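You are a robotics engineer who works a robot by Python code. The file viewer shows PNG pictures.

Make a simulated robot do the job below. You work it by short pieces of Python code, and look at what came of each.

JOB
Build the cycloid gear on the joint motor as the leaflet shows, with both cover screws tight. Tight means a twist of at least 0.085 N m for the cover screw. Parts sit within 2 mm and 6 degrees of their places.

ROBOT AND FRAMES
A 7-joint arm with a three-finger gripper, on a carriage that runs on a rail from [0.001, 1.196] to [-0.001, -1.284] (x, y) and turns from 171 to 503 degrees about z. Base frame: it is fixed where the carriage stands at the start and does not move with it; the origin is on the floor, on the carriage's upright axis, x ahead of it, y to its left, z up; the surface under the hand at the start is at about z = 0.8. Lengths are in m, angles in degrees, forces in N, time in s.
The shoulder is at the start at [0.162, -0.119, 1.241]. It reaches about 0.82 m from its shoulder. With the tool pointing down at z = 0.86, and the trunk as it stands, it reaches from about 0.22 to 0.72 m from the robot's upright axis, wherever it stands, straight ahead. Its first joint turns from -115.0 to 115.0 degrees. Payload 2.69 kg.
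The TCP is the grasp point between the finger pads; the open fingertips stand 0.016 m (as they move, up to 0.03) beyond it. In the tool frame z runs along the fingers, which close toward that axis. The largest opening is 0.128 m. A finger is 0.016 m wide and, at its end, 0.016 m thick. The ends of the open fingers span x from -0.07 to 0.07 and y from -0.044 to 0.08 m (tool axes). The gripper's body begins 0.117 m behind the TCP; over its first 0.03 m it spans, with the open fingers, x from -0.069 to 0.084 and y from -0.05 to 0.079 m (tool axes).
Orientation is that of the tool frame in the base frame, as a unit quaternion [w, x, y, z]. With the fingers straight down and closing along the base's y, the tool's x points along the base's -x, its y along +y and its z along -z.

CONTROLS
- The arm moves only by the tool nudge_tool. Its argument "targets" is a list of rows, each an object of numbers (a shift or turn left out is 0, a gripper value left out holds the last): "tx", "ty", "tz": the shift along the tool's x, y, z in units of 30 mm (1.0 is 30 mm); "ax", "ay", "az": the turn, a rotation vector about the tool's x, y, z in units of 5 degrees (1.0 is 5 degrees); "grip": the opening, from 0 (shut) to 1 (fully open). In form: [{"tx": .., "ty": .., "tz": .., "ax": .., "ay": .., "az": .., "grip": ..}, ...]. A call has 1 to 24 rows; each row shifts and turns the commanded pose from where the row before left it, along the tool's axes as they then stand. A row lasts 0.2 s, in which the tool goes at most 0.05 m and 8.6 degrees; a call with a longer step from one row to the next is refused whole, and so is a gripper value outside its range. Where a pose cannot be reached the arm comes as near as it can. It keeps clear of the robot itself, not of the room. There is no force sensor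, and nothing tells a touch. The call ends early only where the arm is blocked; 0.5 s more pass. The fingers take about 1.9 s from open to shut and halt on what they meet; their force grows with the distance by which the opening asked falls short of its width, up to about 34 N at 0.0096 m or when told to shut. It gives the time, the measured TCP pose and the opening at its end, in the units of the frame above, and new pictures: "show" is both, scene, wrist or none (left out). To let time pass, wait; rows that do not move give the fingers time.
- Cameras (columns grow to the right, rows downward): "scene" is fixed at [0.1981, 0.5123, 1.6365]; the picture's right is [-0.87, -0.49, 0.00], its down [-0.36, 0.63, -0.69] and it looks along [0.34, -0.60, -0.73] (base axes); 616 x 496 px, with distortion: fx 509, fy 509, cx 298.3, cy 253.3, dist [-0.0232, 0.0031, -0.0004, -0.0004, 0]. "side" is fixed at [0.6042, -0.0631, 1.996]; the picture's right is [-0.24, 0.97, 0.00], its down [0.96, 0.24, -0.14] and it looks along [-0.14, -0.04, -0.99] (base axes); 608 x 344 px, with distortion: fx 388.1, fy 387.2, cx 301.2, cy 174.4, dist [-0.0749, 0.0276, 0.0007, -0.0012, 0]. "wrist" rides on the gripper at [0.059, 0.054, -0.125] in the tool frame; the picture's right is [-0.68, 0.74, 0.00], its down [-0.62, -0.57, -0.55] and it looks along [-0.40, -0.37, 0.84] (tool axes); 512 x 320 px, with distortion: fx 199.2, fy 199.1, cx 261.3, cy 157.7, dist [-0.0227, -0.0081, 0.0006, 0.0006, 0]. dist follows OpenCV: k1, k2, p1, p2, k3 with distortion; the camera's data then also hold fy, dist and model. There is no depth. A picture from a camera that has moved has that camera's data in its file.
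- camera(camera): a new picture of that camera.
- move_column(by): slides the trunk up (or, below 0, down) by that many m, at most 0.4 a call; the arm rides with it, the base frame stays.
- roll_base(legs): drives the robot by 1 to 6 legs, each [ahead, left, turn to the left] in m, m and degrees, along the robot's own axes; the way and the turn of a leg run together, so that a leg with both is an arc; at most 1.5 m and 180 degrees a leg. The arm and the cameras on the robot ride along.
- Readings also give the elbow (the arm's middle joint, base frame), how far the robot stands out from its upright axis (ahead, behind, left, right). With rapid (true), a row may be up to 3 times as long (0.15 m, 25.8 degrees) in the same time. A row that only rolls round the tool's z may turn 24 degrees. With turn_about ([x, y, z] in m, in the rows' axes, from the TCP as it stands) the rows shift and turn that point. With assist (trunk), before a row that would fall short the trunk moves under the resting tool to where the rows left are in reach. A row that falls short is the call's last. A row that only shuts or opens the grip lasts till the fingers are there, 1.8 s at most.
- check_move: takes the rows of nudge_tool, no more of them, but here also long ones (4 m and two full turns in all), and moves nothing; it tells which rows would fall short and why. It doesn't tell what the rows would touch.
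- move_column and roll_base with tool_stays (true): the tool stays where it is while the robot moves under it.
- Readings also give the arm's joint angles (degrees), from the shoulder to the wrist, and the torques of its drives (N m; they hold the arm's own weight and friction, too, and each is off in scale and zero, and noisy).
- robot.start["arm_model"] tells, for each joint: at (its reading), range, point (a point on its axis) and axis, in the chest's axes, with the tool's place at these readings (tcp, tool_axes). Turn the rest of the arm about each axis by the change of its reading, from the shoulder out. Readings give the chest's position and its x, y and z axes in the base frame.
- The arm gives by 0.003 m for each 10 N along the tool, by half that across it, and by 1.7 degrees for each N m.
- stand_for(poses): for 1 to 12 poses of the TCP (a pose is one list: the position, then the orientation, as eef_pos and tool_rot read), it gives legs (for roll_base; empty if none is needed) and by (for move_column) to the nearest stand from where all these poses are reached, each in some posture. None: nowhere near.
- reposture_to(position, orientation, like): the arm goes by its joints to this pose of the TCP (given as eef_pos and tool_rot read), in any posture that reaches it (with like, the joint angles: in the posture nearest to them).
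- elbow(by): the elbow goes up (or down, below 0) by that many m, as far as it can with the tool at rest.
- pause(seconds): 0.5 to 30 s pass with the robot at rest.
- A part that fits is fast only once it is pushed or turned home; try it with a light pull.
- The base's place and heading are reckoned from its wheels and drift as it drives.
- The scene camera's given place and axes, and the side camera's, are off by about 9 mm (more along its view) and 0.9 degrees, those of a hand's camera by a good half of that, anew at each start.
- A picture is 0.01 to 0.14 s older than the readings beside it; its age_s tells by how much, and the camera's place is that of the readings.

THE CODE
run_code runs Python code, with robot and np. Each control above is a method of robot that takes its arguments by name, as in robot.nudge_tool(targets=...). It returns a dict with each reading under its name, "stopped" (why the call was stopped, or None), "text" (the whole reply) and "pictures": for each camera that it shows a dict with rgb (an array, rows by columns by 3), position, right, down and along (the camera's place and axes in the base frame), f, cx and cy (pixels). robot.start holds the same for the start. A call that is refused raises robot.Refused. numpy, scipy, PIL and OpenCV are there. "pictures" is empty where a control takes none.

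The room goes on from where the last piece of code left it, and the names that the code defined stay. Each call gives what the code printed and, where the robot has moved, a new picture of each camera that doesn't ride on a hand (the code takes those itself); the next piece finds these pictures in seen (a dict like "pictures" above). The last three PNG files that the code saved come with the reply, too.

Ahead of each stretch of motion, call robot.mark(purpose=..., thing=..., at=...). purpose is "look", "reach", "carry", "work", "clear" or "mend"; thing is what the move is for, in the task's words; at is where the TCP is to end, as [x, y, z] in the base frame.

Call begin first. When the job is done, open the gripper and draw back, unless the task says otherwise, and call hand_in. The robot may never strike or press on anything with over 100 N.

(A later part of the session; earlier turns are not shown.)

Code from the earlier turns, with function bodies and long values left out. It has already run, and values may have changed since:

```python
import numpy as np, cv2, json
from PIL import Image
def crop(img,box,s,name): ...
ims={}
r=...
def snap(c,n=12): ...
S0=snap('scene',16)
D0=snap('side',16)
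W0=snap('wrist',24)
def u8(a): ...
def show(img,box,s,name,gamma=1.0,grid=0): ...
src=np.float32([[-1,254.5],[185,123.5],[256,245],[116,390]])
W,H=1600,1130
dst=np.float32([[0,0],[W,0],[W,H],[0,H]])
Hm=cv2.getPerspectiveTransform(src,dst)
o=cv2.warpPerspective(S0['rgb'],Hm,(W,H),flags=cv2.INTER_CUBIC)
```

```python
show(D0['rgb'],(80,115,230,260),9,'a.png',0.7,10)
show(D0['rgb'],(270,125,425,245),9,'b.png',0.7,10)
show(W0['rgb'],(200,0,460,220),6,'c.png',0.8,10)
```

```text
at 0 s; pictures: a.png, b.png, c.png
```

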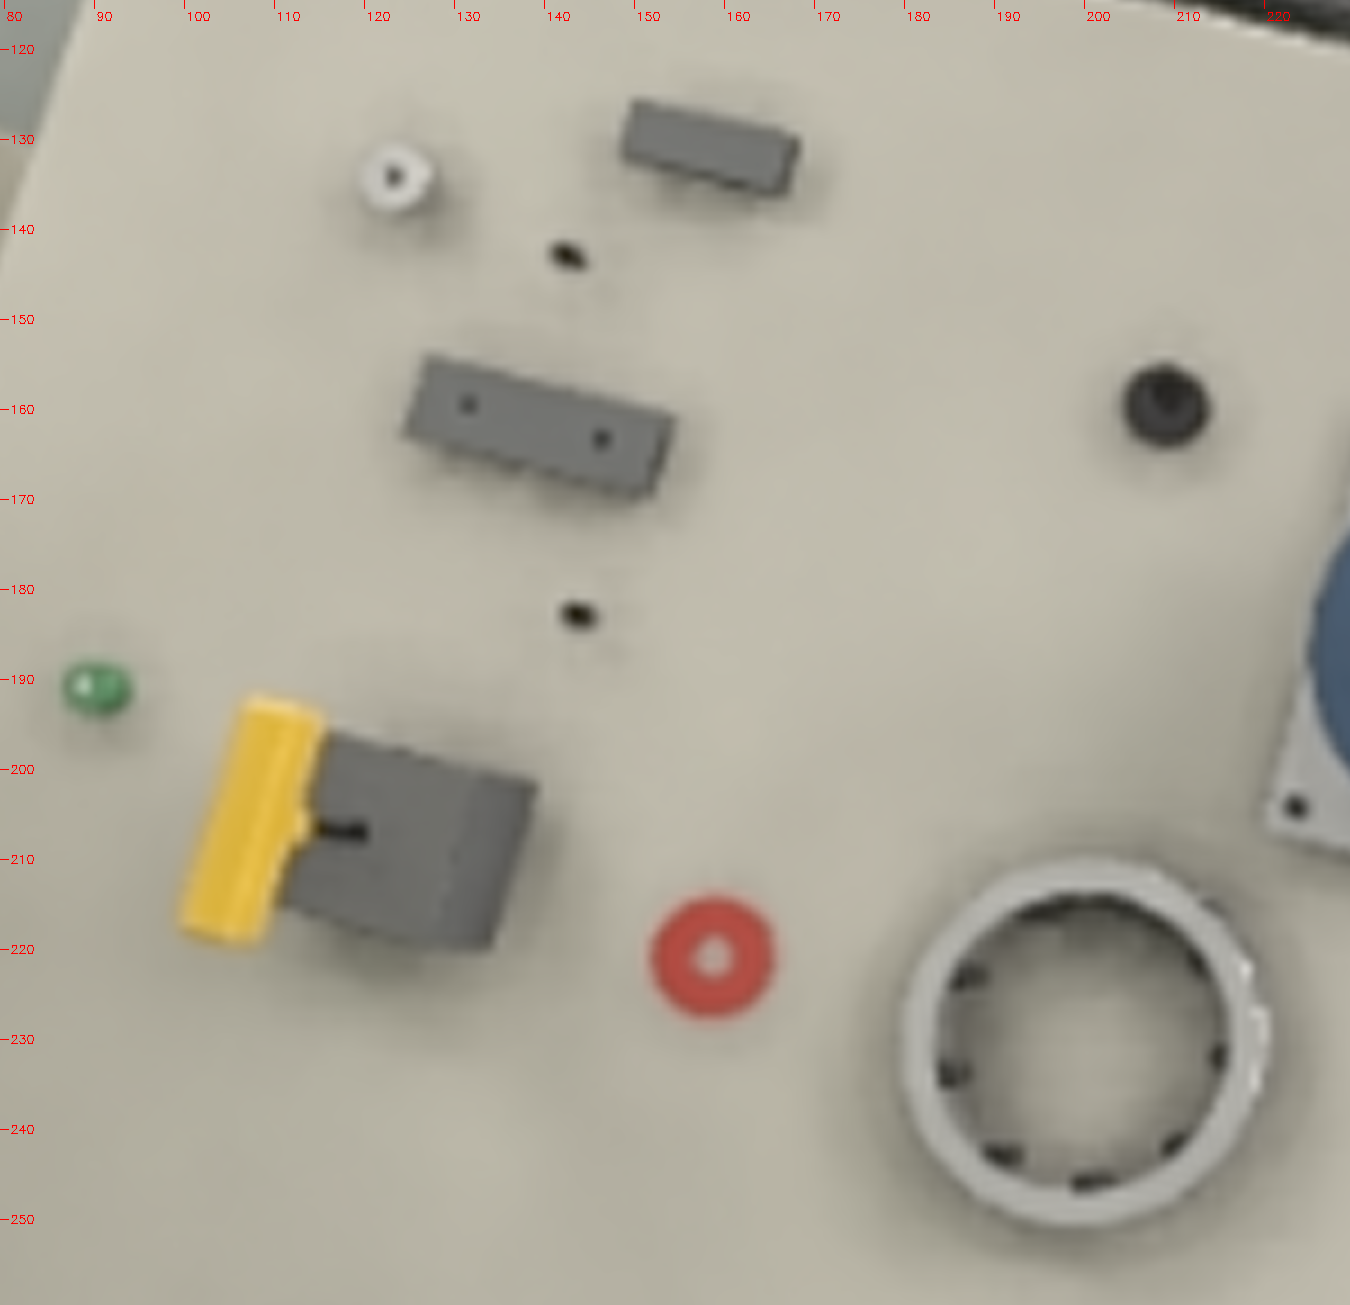

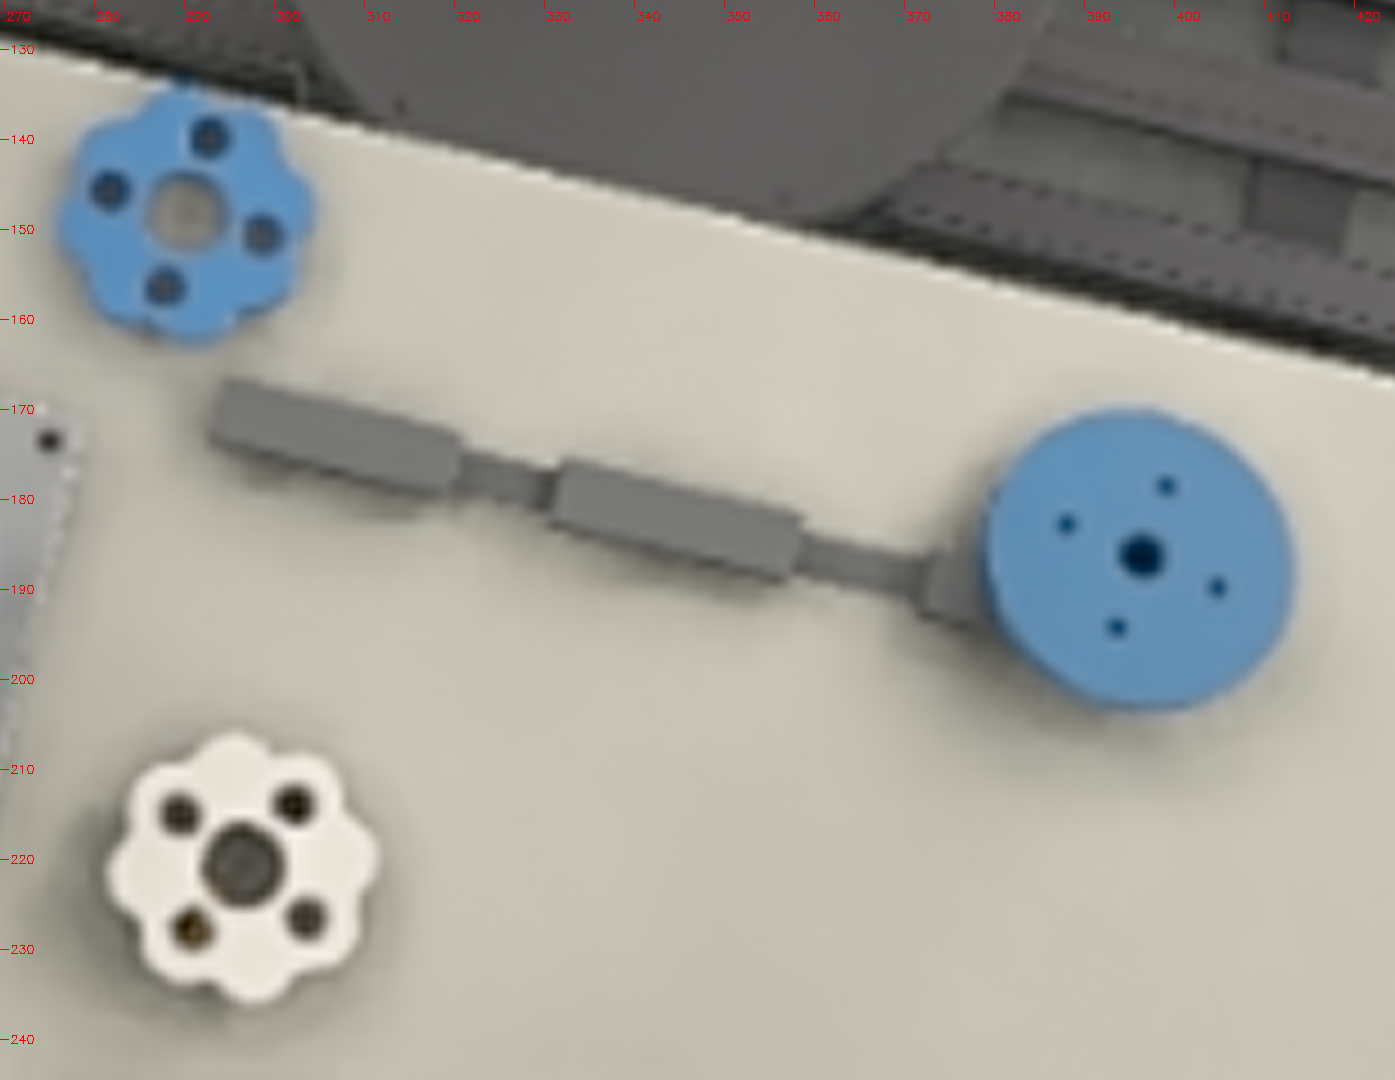

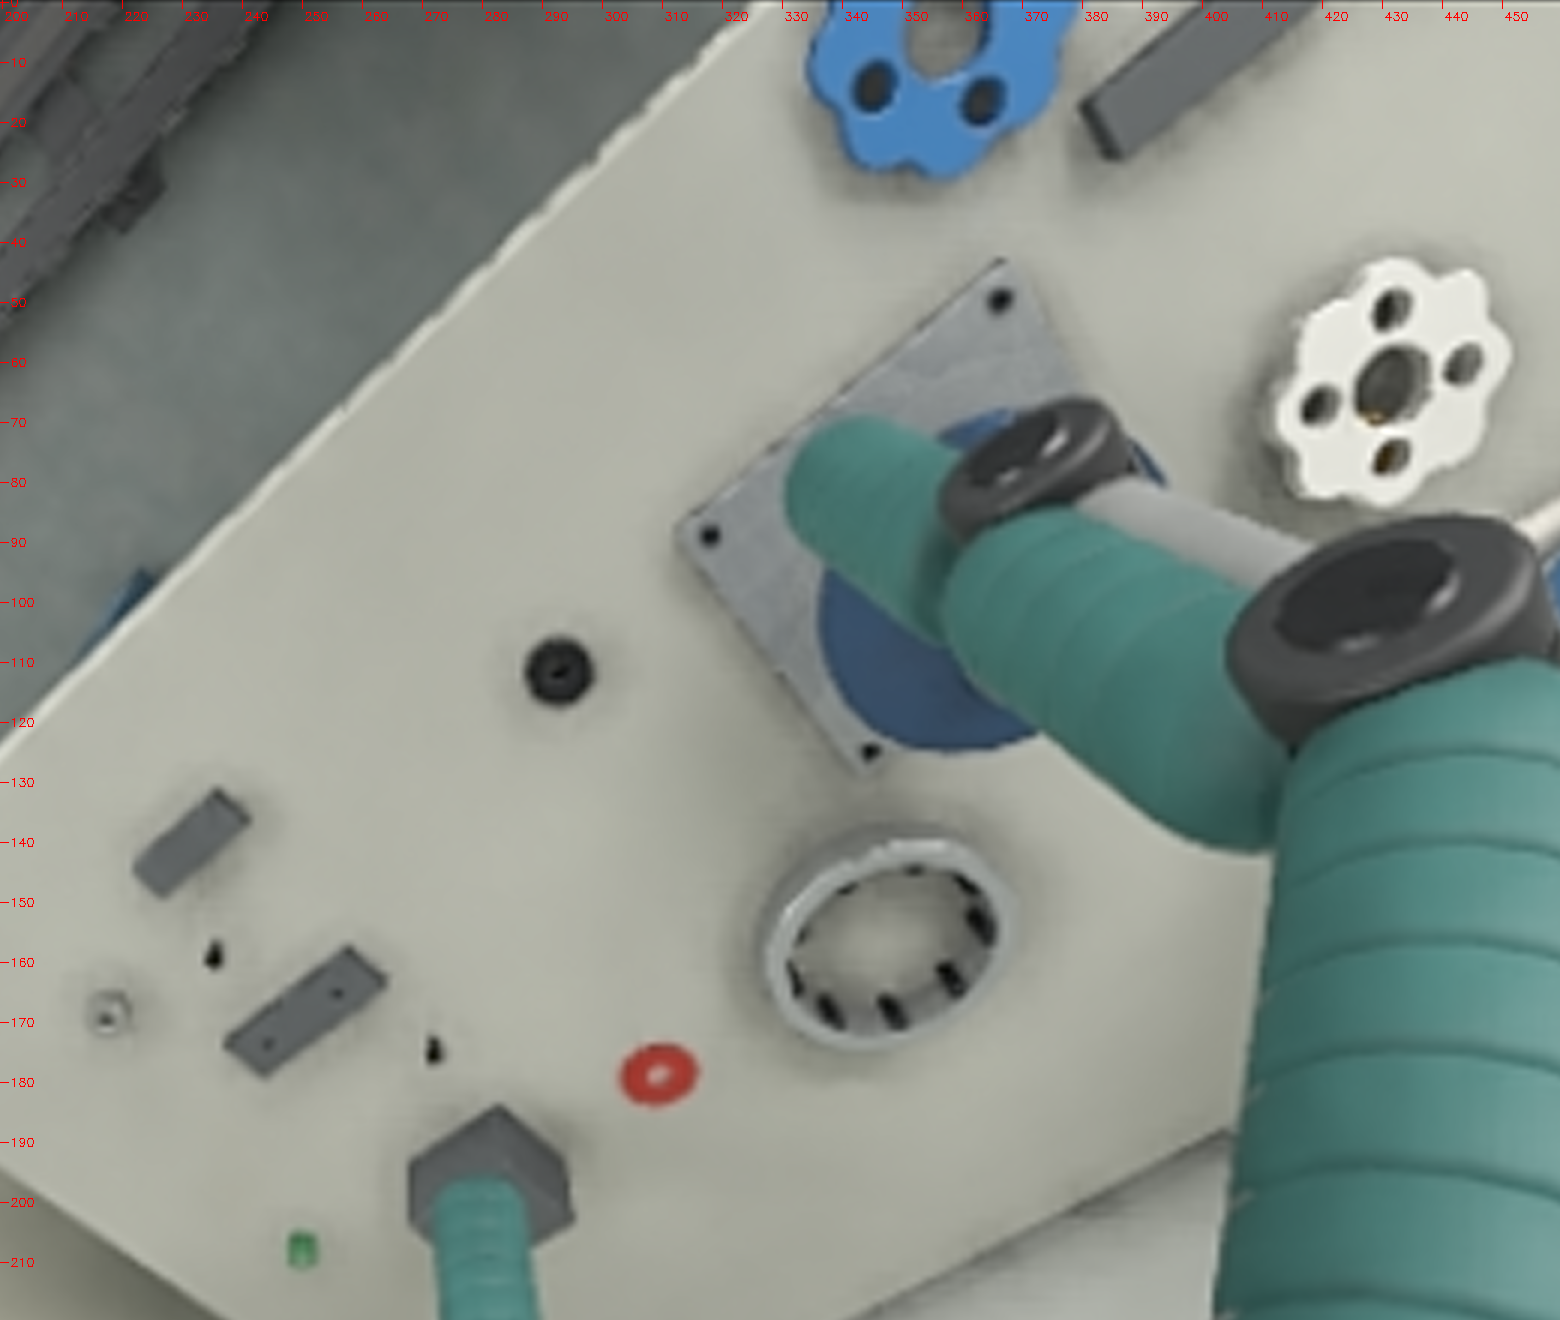

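```python
import time, os
print(os.cpu_count())
from scipy.spatial.transform import Rotation as Rot
from scipy.optimize import least_squares
from scipy import ndimage as ndi
np.set_printoptions(precision=4,suppress=True,linewidth=160)
def orth(R):
    u,s,vt=np.linalg.svd(R); return u@vt
class Cam:
    def __init__(s,p=None):
        if p is None: return
        s.p=np.array(p['position'],float); s.R=orth(np.array([p['right'],p['down'],p['along']],float))
        s.fx=p['f']; s.fy=p['fy']; s.cx=p['cx']; s.cy=p['cy']; s.d=np.array(p['dist'],float); s.img=p.get('rgb')
    def copy(s):
        c=Cam(); c.__dict__.update(s.__dict__); return c
    def adj(s,v):
        c=s.copy(); c.p=s.p+s.R.T@v[:3]; c.R=Rot.from_rotvec(v[3:6]).as_matrix()@s.R; return c
    def proj(s,X):
        X=np.asarray(X,float); Y=(X-s.p)@s.R.T
        x=Y[...,0]/Y[...,2]; y=Y[...,1]/Y[...,2]; r2=x*x+y*y
        k1,k2,p1,p2,k3=s.d
        f=1+k1*r2+k2*r2*r2+k3*r2**3
        xd=x*f+2*p1*x*y+p2*(r2+2*x*x); yd=y*f+p1*(r2+2*y*y)+2*p2*x*y
        return np.stack([s.fx*xd+s.cx,s.fy*yd+s.cy],-1)
    def ray(s,uv):
        uv=np.asarray(uv,float); xd=(uv[...,0]-s.cx)/s.fx; yd=(uv[...,1]-s.cy)/s.fy
        x=xd.copy(); y=yd.copy(); k1,k2,p1,p2,k3=s.d
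        for i in range(15):
            r2=x*x+y*y; f=1+k1*r2+k2*r2*r2+k3*r2**3
            x=(xd-2*p1*x*y-p2*(r2+2*x*x))/f; y=(yd-p1*(r2+2*y*y)-2*p2*x*y)/f
        d=np.stack([x,y,np.ones_like(x)],-1)@s.R
        return d/np.linalg.norm(d,axis=-1,keepdims=True)
    def onz(s,uv,z):
        d=s.ray(uv); t=(z-s.p[2])/d[...,2]; return s.p+d*t[...,None] if d.ndim>1 else s.p+d*t
def tri(obs):
    A=np.zeros((3,3)); b=np.zeros(3)
    for c,uv in obs:
        d=c.ray(uv); M=np.eye(3)-np.outer(d,d); w=(c.fx/np.linalg.norm(c.p-np.array([.45,-.2,.8])))**2
        A+=w*M; b+=w*M@c.p
    return np.linalg.solve(A,b)
def blob(img,uv,r=3.5,sign=-1,ch=None):
    g=img.mean(2) if ch is None else img@np.array(ch,float)
    u,v=uv
    for it in range(4):
        R=int(r+3); x0=int(round(u)); y0=int(round(v))
        ys,xs=np.mgrid[y0-R:y0+R+1,x0-R:x0+R+1]
        w=g[ys,xs]; d=np.hypot(xs-u,ys-v)
        bg=np.median(w[(d>r-0.5)&(d<r+1)])
        a=np.clip(sign*(w-bg),0,None); a=np.clip(a-0.2*a[d<r].max(),0,None)*(d<r)
        u=(a*xs).sum()/a.sum(); v=(a*ys).sum()/a.sum()
    return np.array([u,v])
cS0=Cam(S0); cD0=Cam(D0); cW0=Cam(W0)
F={ # name: scene, side, wrist
'pl--':((378.8,227),(234.5,163.6),(318,89)),
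'pl-+':((355,264.5),(275,173.5),(366.3,49.6)),
'pl++':((301.3,243.5),(264.5,214.3),None),
'pl+-':(None,(223.6,204.2),(344.6,124.8)),
'blk1':((403,146),(131.6,159.5),(244.2,173.6)),
'blk2':((396.4,155.9),(146.3,163.3),(255.8,165.2)),
'cov1':((275.5,408.3),(393.7,194.3),None),
'cov2':((298.3,407.5),(388,182.8),None),
'cov3':((300.8,430.8),(399.2,178.6),None),
'cov4':((277.4,431.8),(404.8,189.8),None),
'grey':((434.7,142.4),(123.3,134),(217.4,169.4)),
}
OBS={}
for k,t in F.items():
    OBS[k]=[None if uv is None else blob(c.img,uv,3.2 if k!='grey' else 2.2) for c,uv in zip([cS0,cD0,cW0],t)]
OBS['red']=[blob(S0['rgb'],(326,158.4),10,1,(1,-1,0)),blob(D0['rgb'],(158.7,220.9),9,1,(1,-1,0)),blob(W0['rgb'],(309.3,178.7),9,1,(1,-1,0))]
OBS['green']=[blob(S0['rgb'],(374.2,117),7,1,(-1,1,0)),blob(D0['rgb'],(90.3,191),6,1,(-1,1,0)),blob(W0['rgb'],(250,208),6,1,(-1,1,0))]
OBS['black']=[blob(S0['rgb'],(390,206.5),9),blob(D0['rgb'],(209,159.6),7.5),blob(W0['rgb'],(293,111.6),8.5)]
OBS['scr1']=[blob(S0['rgb'],(373,151.5),6),blob(D0['rgb'],(143.8,183),4),blob(W0['rgb'],(272,174.6),4)]
OBS['scr2']=[blob(S0['rgb'],(421.5,156),6),blob(D0['rgb'],(142.6,143),4),blob(W0['rgb'],(235.3,159),4)]
names=list(OBS)
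X0=np.array([tri([(c,uv) for c,uv in zip([cS0,cD0,cW0],OBS[k]) if uv is not None]) for k in names])
def res(v):
    cs=[cS0.adj(v[0:6]),cD0.adj(v[6:12]),cW0.adj(v[12:18])]; X=v[18:].reshape(-1,3); r=[]
    for k,x in zip(names,X):
        for c,uv in zip(cs,OBS[k]):
            if uv is not None: r+=list((c.proj(x)-uv)/0.2)
    s=np.r_[[.005,.005,.007],[np.radians(.55)]*3]
    r+=list(v[0:6]/s)+list(v[6:12]/s)+list(v[12:18]/s/0.55)
    zz=X[:4,2]; r+=list((zz-zz.mean())/0.0002)
    return np.array(r)
sol=least_squares(res,np.r_[np.zeros(18),X0.ravel()],x_scale=0.001)
v=sol.x; print(v[:18].reshape(3,6), np.sqrt((sol.fun**2).mean()))
for k,x in zip(names,v[18:].reshape(-1,3)): print(k,x)
cS=cS0.adj(v[0:6]); cD=cD0.adj(v[6:12]); cW=cW0.adj(v[12:18])
```

```text
2
[[-0.0029  0.0024  0.0102  0.0178  0.0052 -0.0073]
 [ 0.0026  0.0012 -0.0035  0.0029 -0.0056 -0.0022]
 [-0.0014  0.0003 -0.0023  0.0024 -0.0007  0.0039]] 0.4257752940196038
pl-- [ 0.455  -0.3058  0.8025]
pl-+ [ 0.4549 -0.1753  0.8025]
pl++ [ 0.5858 -0.1743  0.8025]
pl+- [ 0.5858 -0.3054  0.8025]
blk1 [ 0.5209 -0.6284  0.8013]
blk2 [ 0.521  -0.5784  0.8016]
cov1 [0.4313 0.1953 0.8184]
cov2 [0.3997 0.1726 0.812 ]
cov3 [0.3773 0.2045 0.8073]
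cov4 [0.4086 0.2272 0.8141]
grey [ 0.449  -0.6762  0.808 ]
red [ 0.6854 -0.49    0.793 ]
green [ 0.6487 -0.7287  0.7974]
black [ 0.4617 -0.3885  0.7973]
scr1 [ 0.5833 -0.5669  0.8015]
scr2 [ 0.4616 -0.609   0.8016]
at 0 s; pictures: none, as the robot has not moved
```

```python
show(S0['rgb'],(430,0,570,120),10,'a.png',0.8,10)
show(D0['rgb'],(120,0,250,120),10,'b.png',0.8,10)
def ortho(c,z,xr,yr,res,name=None,gamma=0.8,grid=0.05,img=None):
    # picture: up = +x, left = +y
    xs=np.arange(xr[1],xr[0],-res); ys=np.arange(yr[1],yr[0],-res)
    X,Y=np.meshgrid(xs,ys,indexing='ij')
    uv=c.proj(np.stack([X,Y,np.full_like(X,z)],-1)).astype(np.float32)
    o=cv2.remap(np.asarray(c.img if img is None else img,np.float32),uv[...,0],uv[...,1],cv2.INTER_CUBIC)
    o=np.ascontiguousarray(u8(255*(np.clip(o,0,255)/255)**gamma))
    if grid:
        for x in np.arange(np.ceil(xr[0]/grid)*grid,xr[1],grid):
            r=int(round((xr[1]-x)/res)); cv2.line(o,(0,r),(10,r),(255,0,0),1); cv2.putText(o,'%.3f'%x,(12,r+4),0,0.4,(255,0,0),1)
        for y in np.arange(np.ceil(yr[0]/grid)*grid,yr[1],grid):
            r=int(round((yr[1]-y)/res)); cv2.line(o,(r,0),(r,10),(255,0,0),1); cv2.putText(o,'%.3f'%y,(r-20,22),0,0.4,(255,0,0),1)
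    if name: Image.fromarray(o).save(name)
    return o
ortho(cD,0.797,(0.28,0.9),(-0.82,0.36),0.0007,'c.png');
```

```text
at 0 s; pictures: a.png, b.png, c.png
```

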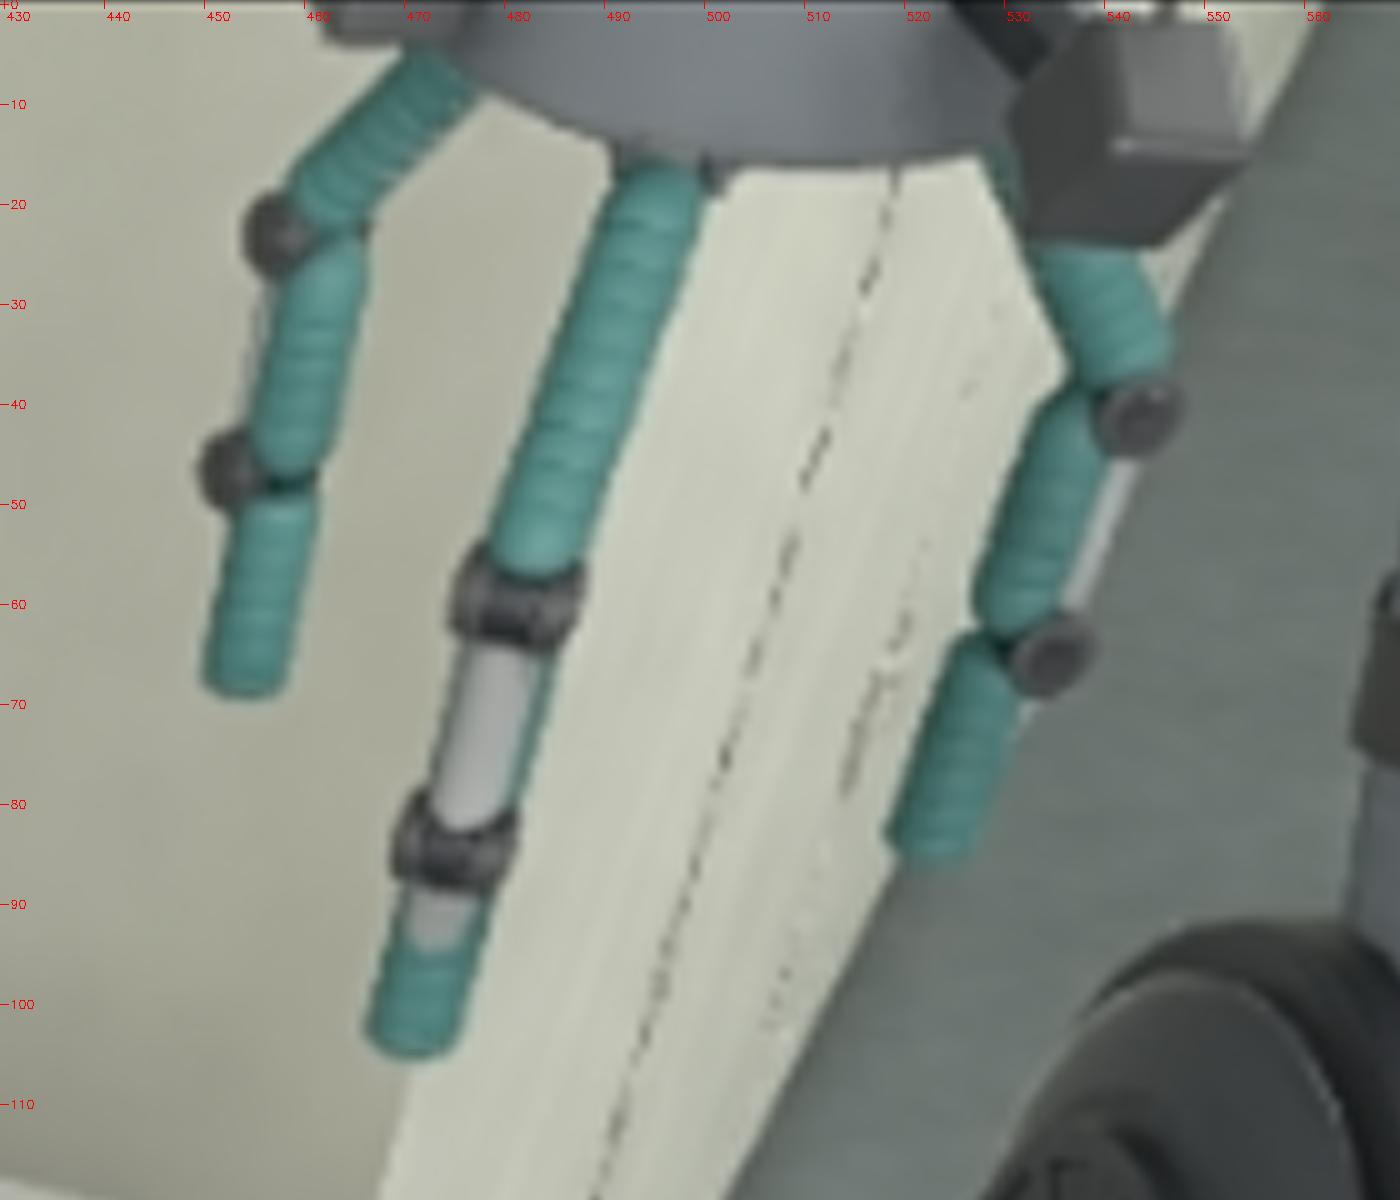

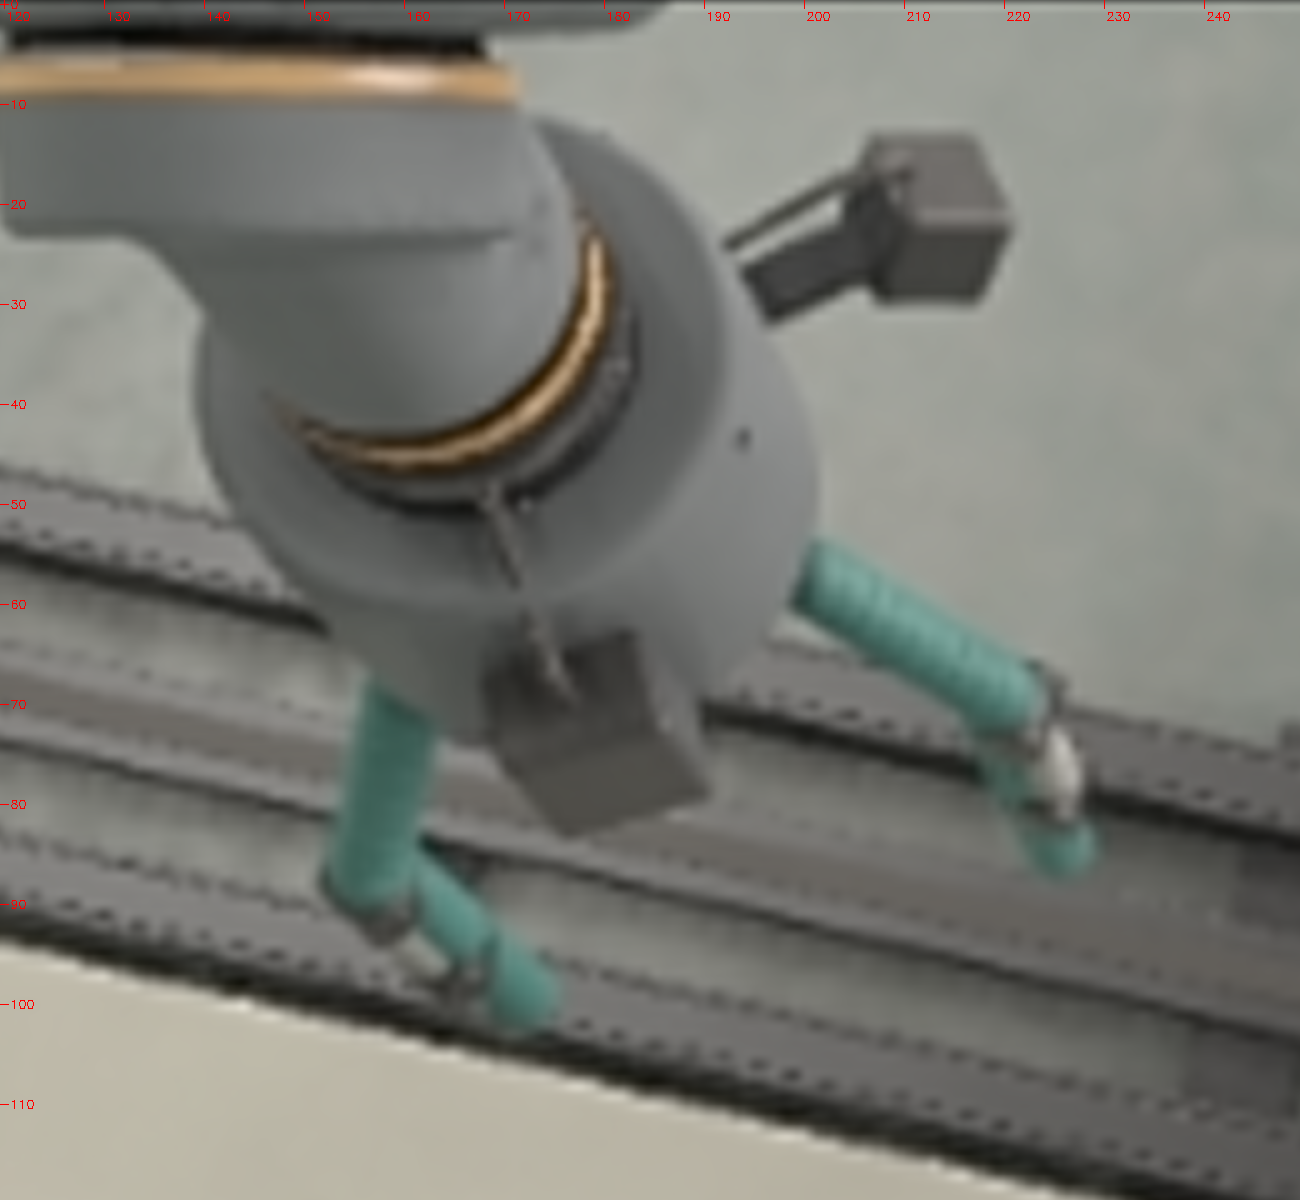

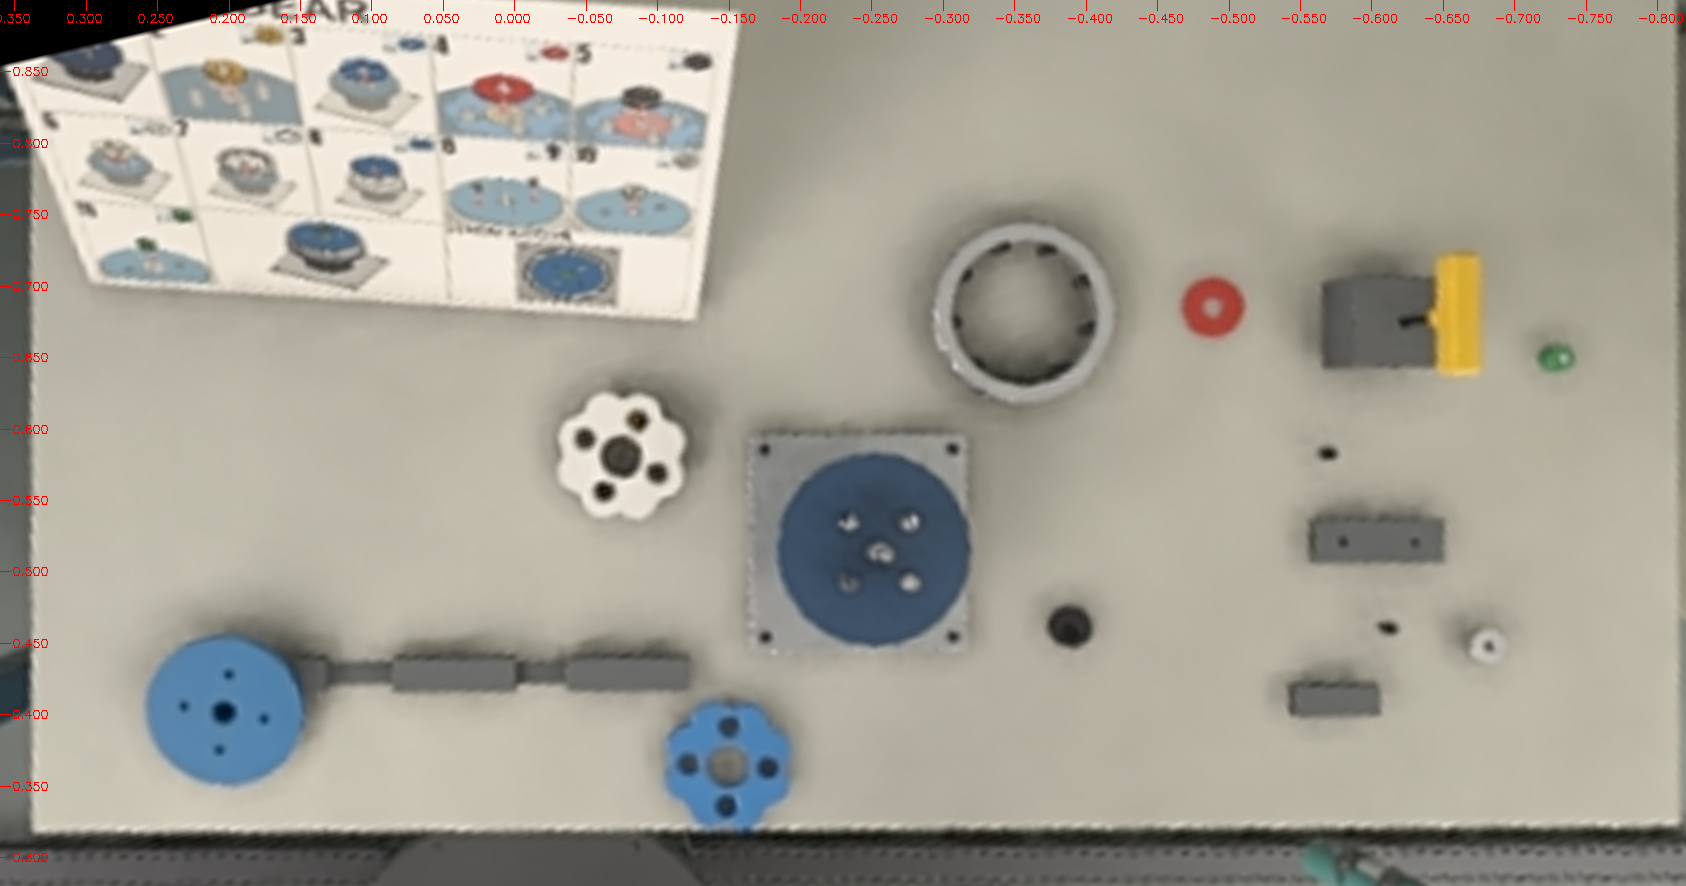

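```python
def q2R(q): return Rot.from_quat([q[1],q[2],q[3],q[0]]).as_matrix()
def R2q(R):
    q=Rot.from_matrix(R).as_quat(); return [q[3],q[0],q[1],q[2]]
def Rz(a): return Rot.from_euler('z',a,degrees=True).as_matrix()
RD=np.diag([-1.,1,-1])
def samp(g,uv):
    return ndi.map_coordinates(g,[uv[...,1],uv[...,0]],order=3,mode='nearest',prefilter=False)
_cache={}
def chan(img,ch):
    k=(id(img),tuple(ch))
    if k not in _cache:
        if len(_cache)>200: _cache.clear()
        _cache[k]=(img,ndi.spline_filter(np.asarray(img,float)@np.array(ch,float),3))
    return _cache[k][1]
LUM=(0.299,0.587,0.114)
def find_edges(img,uv,n,rng,pol,ch=LUM,thr=4):
    """pol=+1: brighter along n; -1 darker; 0 either. gives offset along n and strength"""
    ts=np.arange(-rng-0.6,rng+0.61,0.1)
    Pp=uv[:,None,:]+ts[None,:,None]*n[:,None,:]
    g=samp(chan(img,ch),Pp)
    d=(g[:,10:]-g[:,:-10]); tt=(ts[10:]+ts[:-10])/2
    d=np.abs(d) if pol==0 else d*pol
    w=d*np.exp(-0.5*(tt/(rng*1.2))**2)
    i=np.argmax(w,1)
    # climb to the local peak of d
    for _ in range(6):
        a=np.arange(len(i)); im=np.clip(i-1,0,len(tt)-1); ip=np.clip(i+1,0,len(tt)-1)
        i=np.where(d[a,ip]>d[a,i],ip,np.where(d[a,im]>d[a,i],im,i))
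    ok=(i>0)&(i<len(tt)-1); i=np.clip(i,1,len(tt)-2)
    y0,y1,y2=d[a,i-1],d[a,i],d[a,i+1]
    off=tt[i]+0.1*np.clip(0.5*(y0-y2)/(y0-2*y1+y2-1e-9),-1,1)
    H,W=img.shape[:2]
    ok&=(y1>thr)&(uv[:,0]>2)&(uv[:,0]<W-3)&(uv[:,1]>2)&(uv[:,1]<H-3)
    return off,y1,ok
def efit(model,x0,rngs=(3,2,1.2,1.0),prior=None,scale=None,sig=0.2,verbose=True):
    """model(x)-> list of dict(img,uv,n,pol,ch,mask,w). n: unit normals in the picture"""
    x=np.array(x0,float)
    for rng in rngs:
        cs=model(x); T=[]
        for c in cs:
            off,st,ok=find_edges(c['img'],c['uv'],c['n'],min(rng,c.get('rmax',99)),c.get('pol',0),c.get('ch',LUM),c.get('thr',4))
            if c.get('mask') is not None: ok&=c['mask']() if callable(c['mask']) else c['mask']
            T.append((c['uv']+off[:,None]*c['n'],c['n'],ok,c.get('w',1.0)))
        def f(x):
            r=np.concatenate([w*((c['uv']-t)*n).sum(1)[ok]/sig for c,(t,n,ok,w) in zip(model(x),T)])
            k=max(1.0,rng*0.3/sig) if rng>1.3 else 1.0
            r=np.sign(r)*k*np.sqrt(np.log1p((r/k)**2))
            return r if prior is None else np.r_[r,prior(x)]
        s=least_squares(f,x,x_scale=scale if scale is not None else 'jac',diff_step=None,max_nfev=15); x=s.x
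    cs=model(x)
    rr=[((c['uv']-t)*n).sum(1)[ok] for c,(t,n,ok,w) in zip(cs,T)]
    allr=np.concatenate(rr)
    sd=np.sqrt(np.diag(np.linalg.pinv(s.jac.T@s.jac)))
    if verbose: print('n',len(allr),'med|r| %.3f'%np.median(np.abs(allr)),'rms %.3f'%np.sqrt((allr**2).mean()))
    efit.last=(cs,T,rr,sd)
    return x
def overlay(img,box,s,name,gamma=0.8,pts=None,last=True):
    o=np.ascontiguousarray(show(img,box,s,None,gamma,10))
    def P(uv,col,r=1):
        for u,v in np.asarray(uv).reshape(-1,2):
            if np.isfinite(u) and abs(u)<5000 and abs(v)<5000: cv2.circle(o,(int(round((u-box[0]+.5)*s-.5)),int(round((v-box[1]+.5)*s-.5))),r,col,-1)
    if last:
        cs,T,rr,sd=efit.last
        for c,(t,n,ok,w) in zip(cs,T):
            if c['img'] is img: P(c['uv'][~ok],(255,160,0)); P(c['uv'][ok],(255,0,0)); P(t[ok],(0,255,0))
    if pts is not None:
        for p in (pts if isinstance(pts,list) else [pts]): P(p,(255,0,255))
    if name: Image.fromarray(o).save(name)
    return o
def curve(cam,X,out,**kw):
    """X 3D points of a contour, out: 3D outward directions; tangent from neighbours"""
    uv=cam.proj(X); t=np.gradient(uv,axis=0); n=np.stack([t[:,1],-t[:,0]],1); n/=np.linalg.norm(n,axis=1,keepdims=True)+1e-12
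    o=cam.proj(X+1e-4*out)-uv; n*=np.sign((n*o).sum(1)+1e-15)[:,None]
    return dict(img=cam.img,uv=uv,n=n,X=X,**kw)
def basis(a):
    a=np.asarray(a,float); a=a/np.linalg.norm(a); e1=np.array([1.,0,0])-a*a[0]; e1/=np.linalg.norm(e1); return e1,np.cross(a,e1),a
def circle(cam,c,r,a=(0,0,1),N=60,rg=(0,360),rel=True,**kw):
    """rg in degrees, measured from the direction towards the camera if rel"""
    e1,e2,a=basis(a); c=np.asarray(c,float); th=np.radians(np.linspace(rg[0],rg[1],N,endpoint=(rg[1]-rg[0]<360)))
    if rel: d=cam.p-c; th=th+np.arctan2(d@e2,d@e1)
    o=np.cos(th)[:,None]*e1+np.sin(th)[:,None]*e2
    return curve(cam,c+r*o,o,**kw)
def cylsides(cam,c,r,z0,z1,a=(0,0,1),N=10,**kw):
    e1,e2,a=basis(a); c=np.asarray(c,float); d=cam.p-c; D=np.hypot(d@e1,d@e2); t0=np.arctan2(d@e2,d@e1); dt=np.arccos(min(r/D,0.999)); L=[]
    for sg in (1,-1):
        o=np.cos(t0+sg*dt)*e1+np.sin(t0+sg*dt)*e2
        L.append(curve(cam,c+r*o+np.linspace(z0,z1,N)[:,None]*a,np.tile(o,(N,1)),**kw))
    return L
# nominal hand camera in the tool frame
R0=q2R(robot.start['tool_rot']); p0=np.array(robot.start['eef_pos'])
cT0=cW0.copy(); cT0.R=cW0.R@R0; cT0.p=R0.T@(cW0.p-p0); print(cT0.p,cT0.R)
FA=np.radians([90,210,330])
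def rounded_tip(cam,c,r,rho,N=24,**kw):
    # silhouette of the rounded rim of a finger end (end face at c, finger along +z)
    d=cam.p-c; t0=np.arctan2(d[1],d[0]); th=t0+np.radians(np.linspace(-80,80,N))
    o=np.stack([np.cos(th),np.sin(th),0*th],1); cc=c+(r-rho)*o-np.array([0,0,rho])
    v=cam.p-cc; ph=np.arctan2((v*o).sum(1)-rho*0,-v[:,2])-np.arcsin(rho/np.linalg.norm(v,axis=1))
    nn=np.cos(ph)[:,None]*o+np.sin(ph)[:,None]*np.array([0,0,1.])
    return curve(cam,cc+rho*nn,nn,**kw)
TEAL=(-1,0.6,0.4)
def fmodel(cam,rf,zt,r=0.008,rho=0.003,top=0.02):
    L=[]
    for a in FA:
        c=np.array([rf*np.cos(a),rf*np.sin(a),zt])
        L+=cylsides(cam,c,r,-top,-rho-0.001,N=12,pol=1)
        L.append(rounded_tip(cam,c,r,rho,pol=1))
    return L
pts=[c['uv'] for c in fmodel(cT0,0.072,0.016)]
overlay(W0['rgb'],(120,50,400,260),5,'a.png',pts=pts,last=False);
```

```text
[ 0.0585  0.0551 -0.1261] [[-0.6768  0.7362  0.0001]
 [-0.6156 -0.5659 -0.5484]
 [-0.4036 -0.3712  0.8362]]
at 0 s; pictures: a.png
```

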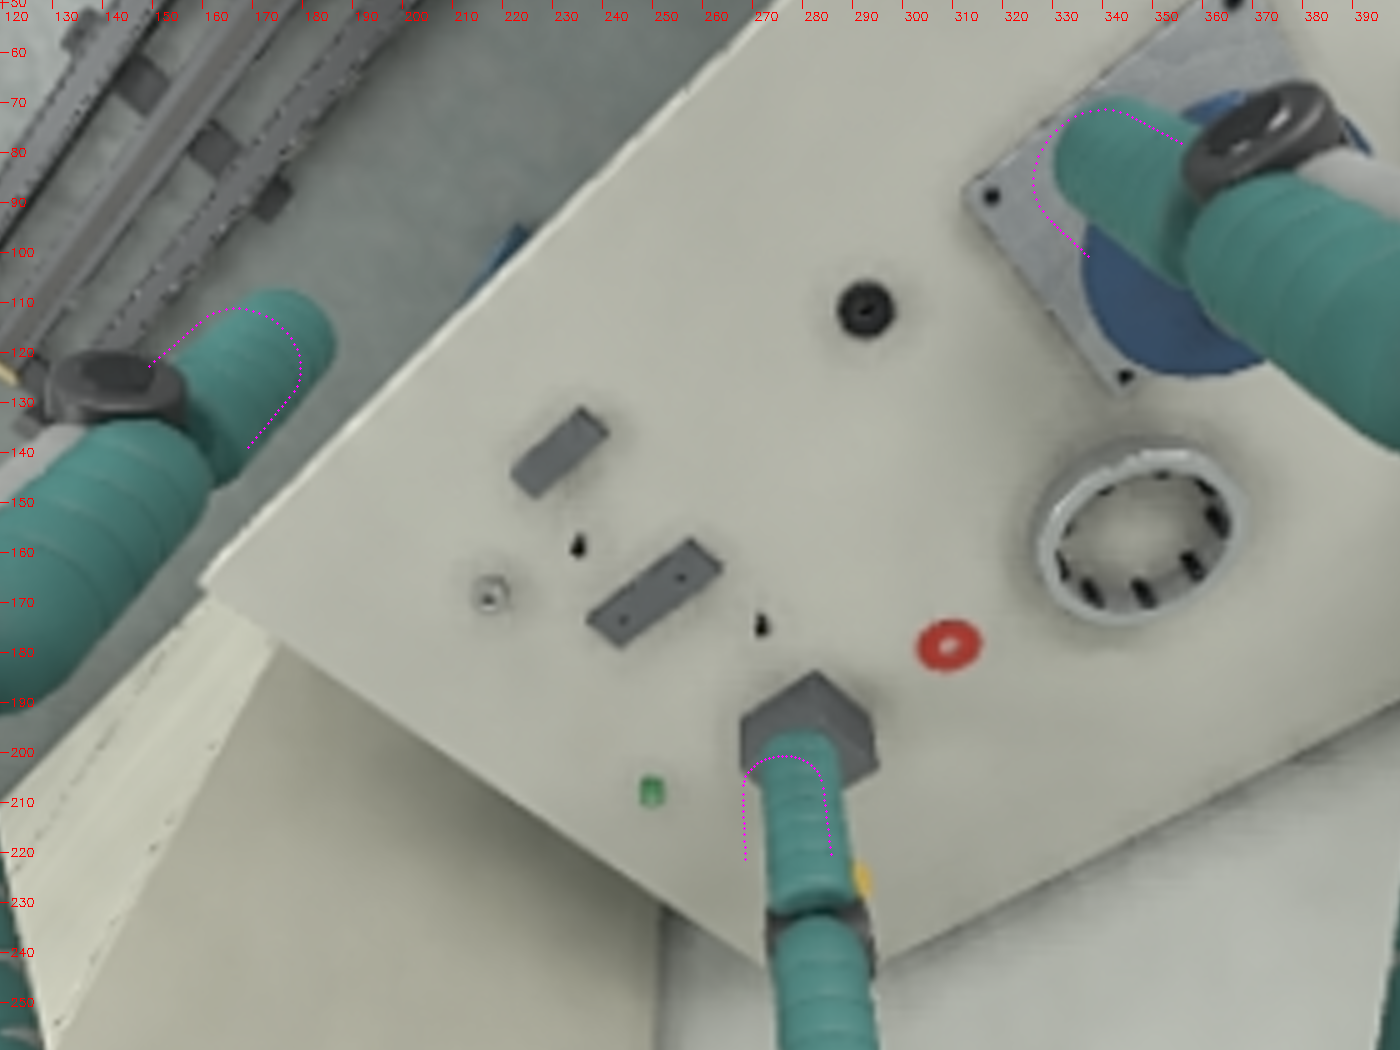

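```python
for p in (robot.start['pictures']['wrist'],W0): print(p['position'],p['right'],p['down'],p['along'])
def m(x):
    cam=cT0.adj(x[:6]); L=fmodel(cam,0.072,0.016,x[6],x[7],top=0.017)
    for c in L: c['ch']=TEAL; c['pol']=-1; c['thr']=2
    return L
pri=lambda x: np.r_[x[:3]/0.005,x[3:6]/np.radians(0.4),(x[6]-0.008)/0.0005,(x[7]-0.003)/0.001]
x=efit(m,[-0.004,0.003,-0.002,0,0,0,0.008,0.003],rngs=(6,4,3,2,1.2),prior=pri,scale=0.001)
print(x,efit.last[3]); print(cT0.adj(x[:6]).p)
def m2(x):
    L=m(x)
    for c in L: c['ch']=LUM; c['pol']=0; c['thr']=6
    return L
x=efit(m2,x,rngs=(1.2,1,1),prior=pri,scale=0.001)
print(x,efit.last[3]); print(cT0.adj(x[:6]).p)
xf0=x
overlay(W0['rgb'],(140,55,380,235),6,'a.png');
```

```text
[ 0.2678 -0.3222  1.3033] [0.6768 0.7361 0.0013] [ 0.6146 -0.5659  0.5496] [ 0.4053 -0.3712 -0.8354]
[ 0.2678 -0.3222  1.3033] [0.6768 0.7361 0.0013] [ 0.6146 -0.5659  0.5496] [ 0.4053 -0.3712 -0.8354]
n 144 med|r| 0.084 rms 0.187
[-0.0023  0.0032 -0.0047  0.0075  0.008   0.0052  0.0078  0.0034] [0.0006 0.0005 0.0004 0.0018 0.0034 0.0012 0.     0.0007]
[ 0.06    0.0534 -0.1318]
n 121 med|r| 0.099 rms 0.251
[-0.0047  0.0031 -0.0036  0.0037 -0.0052  0.0028  0.0079  0.002 ] [0.0006 0.0005 0.0005 0.0019 0.0035 0.0011 0.     0.0008]
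[ 0.0613  0.0513 -0.1308]
at 0 s; pictures: a.png
```

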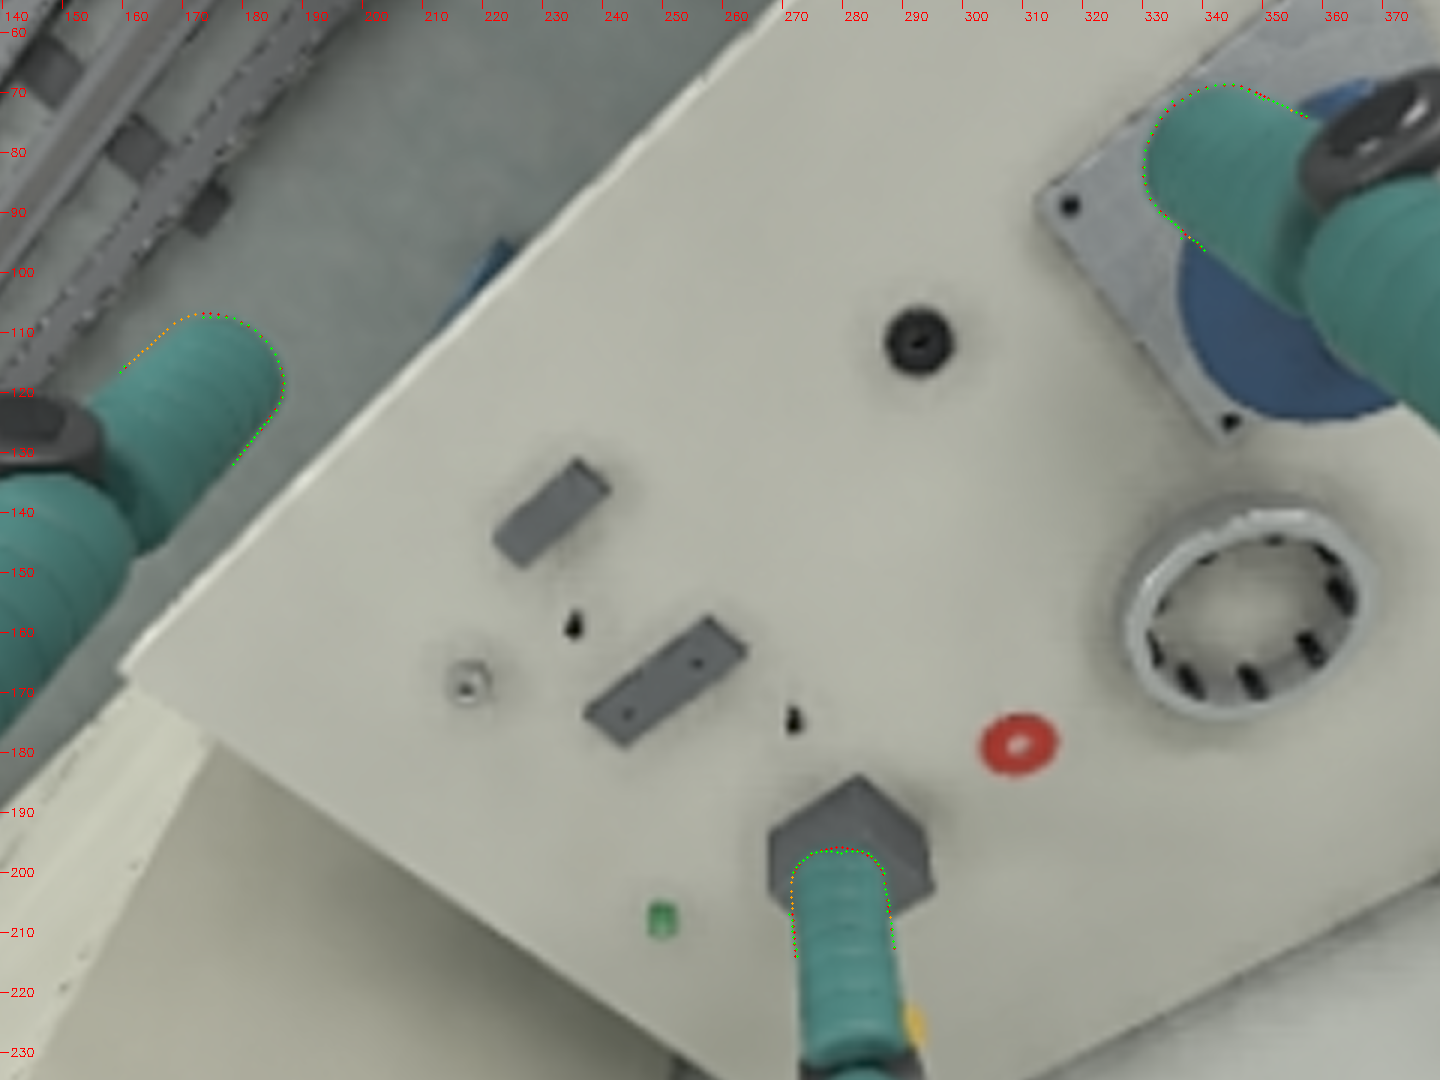

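```python
xh=np.array([-0.0033,0.0031,-0.0042,0.0055,0.002,0.004])
cT=cT0.adj(xh)
def wcam(pos,R,img=None,ct=None):
    ct=cT if ct is None else ct
    c=ct.copy(); c.p=np.asarray(pos)+R@ct.p; c.R=ct.R@R.T; c.img=img; return c
cW1=wcam([0.3268,-0.3767,1.1762],RD,W0['rgb'])
def res(v):
    cs=[cS0.adj(v[0:6]),cD0.adj(v[6:12]),cW1.adj(v[12:18])]; X=v[18:].reshape(-1,3); r=[]
    for k,x in zip(names,X):
        for c,uv in zip(cs,OBS[k]):
            if uv is not None: r+=list((c.proj(x)-uv)/(0.15 if k[:2] in('pl','bl','co') else 0.4))
    s=np.r_[[.005,.005,.007],[np.radians(.55)]*3]
    r+=list(v[0:6]/s)+list(v[6:12]/s)+list(v[12:18]/np.r_[[.001]*3,[0.004]*3])
    zz=X[:4,2]; r+=list((zz-zz.mean())/0.0001)
    return np.array(r)
sol=least_squares(res,np.r_[np.zeros(18),X0.ravel()],x_scale=0.001)
v=sol.x; print(v[:18].reshape(3,6), np.sqrt((sol.fun**2).mean()))
PT=dict(zip(names,v[18:].reshape(-1,3)))
for k in PT: print(k,PT[k])
cS=cS0.adj(v[0:6]); cD=cD0.adj(v[6:12]); cW=cW1.adj(v[12:18])
M=np.mean([PT[k] for k in names[:4]],0); print('motor',M)
def zof(c,xy,uv):
    zs=np.linspace(0.78,1.0,2201); e=np.linalg.norm(c.proj(np.c_[np.tile(xy,(len(zs),1)),zs])-uv,axis=1); return zs[e.argmin()],e.min()
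print('shaft top',zof(cS,M[:2],(344,196)),'shoulder',zof(cS,M[:2],(343,205.3)),'base',zof(cS,M[:2],(342.3,213.6)))
for k,a,b in [('stud++',(330.8,204),(250,193.3)),('stud--',(355.6,199),(240.3,177.2)),('thr+-',(338.7,197),(237,190.5)),('thr-+',(347.4,213.5),(253.8,180.7))]:
    print(k,tri([(cS,a),(cD,b)]))
WH=[((273,262.8),(290.8,227.8),(431.4,75.8)),((291.2,266),(289.5,215),(419.8,67.2)),((288,281.7),(302.2,213.9),(431.8,51)),((269.2,278.1),(303.5,226.6),(443.6,60.3)),((280.3,272),(296.5,220.7),(431.8,63.7))]
wh=np.array([tri(list(zip([cS,cD,cW],t))) for t in WH]); print(wh)
u,s,vt=np.linalg.svd(wh-wh.mean(0)); print(vt[2])
print('table',tri([(cS,(256,245)),(cD,(273.5,247.8))]))
```

```text
[[-0.0022  0.0021  0.0113  0.0154  0.004  -0.0063]
 [ 0.003   0.0009 -0.0055  0.0019 -0.0027 -0.0025]
 [-0.0002  0.     -0.0001 -0.0002 -0.0014  0.0012]] 0.39661609735372383
pl-- [ 0.4546 -0.3092  0.8043]
pl-+ [ 0.4544 -0.1786  0.8043]
pl++ [ 0.5853 -0.1775  0.8043]
pl+- [ 0.5853 -0.3087  0.8043]
blk1 [ 0.5205 -0.632   0.804 ]
blk2 [ 0.5206 -0.5819  0.8042]
cov1 [0.4307 0.1921 0.8196]
cov2 [0.3992 0.1694 0.8132]
cov3 [0.3768 0.2013 0.8086]
cov4 [0.408  0.224  0.8153]
grey [ 0.4486 -0.6799  0.8108]
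red [ 0.6849 -0.4934  0.7953]
green [ 0.6484 -0.7324  0.8002]
black [ 0.4612 -0.3919  0.7994]
scr1 [ 0.5829 -0.5704  0.8041]
scr2 [ 0.4612 -0.6126  0.8042]
motor [ 0.5199 -0.2435  0.8043]
shaft top (np.float64(0.9216), np.float64(0.20575378831767482)) shoulder (np.float64(0.8954), np.float64(0.08039924846011878)) base (np.float64(0.8712), np.float64(0.14173244238704896))
stud++ [ 0.5392 -0.2228  0.907 ]
stud-- [ 0.5005 -0.2621  0.907 ]
thr+- [ 0.5397 -0.2628  0.8957]
thr-+ [ 0.5004 -0.2234  0.8966]
[[ 0.6053 -0.0892  0.8159]
 [ 0.5686 -0.1026  0.8127]
 [ 0.5555 -0.0659  0.8071]
 [ 0.5925 -0.0526  0.811 ]
 [ 0.5804 -0.0775  0.812 ]]
[-0.1286  0.0948  0.9872]
table [ 0.6752 -0.1274  0.8004]
at 0 s; pictures: none, as the robot has not moved
```

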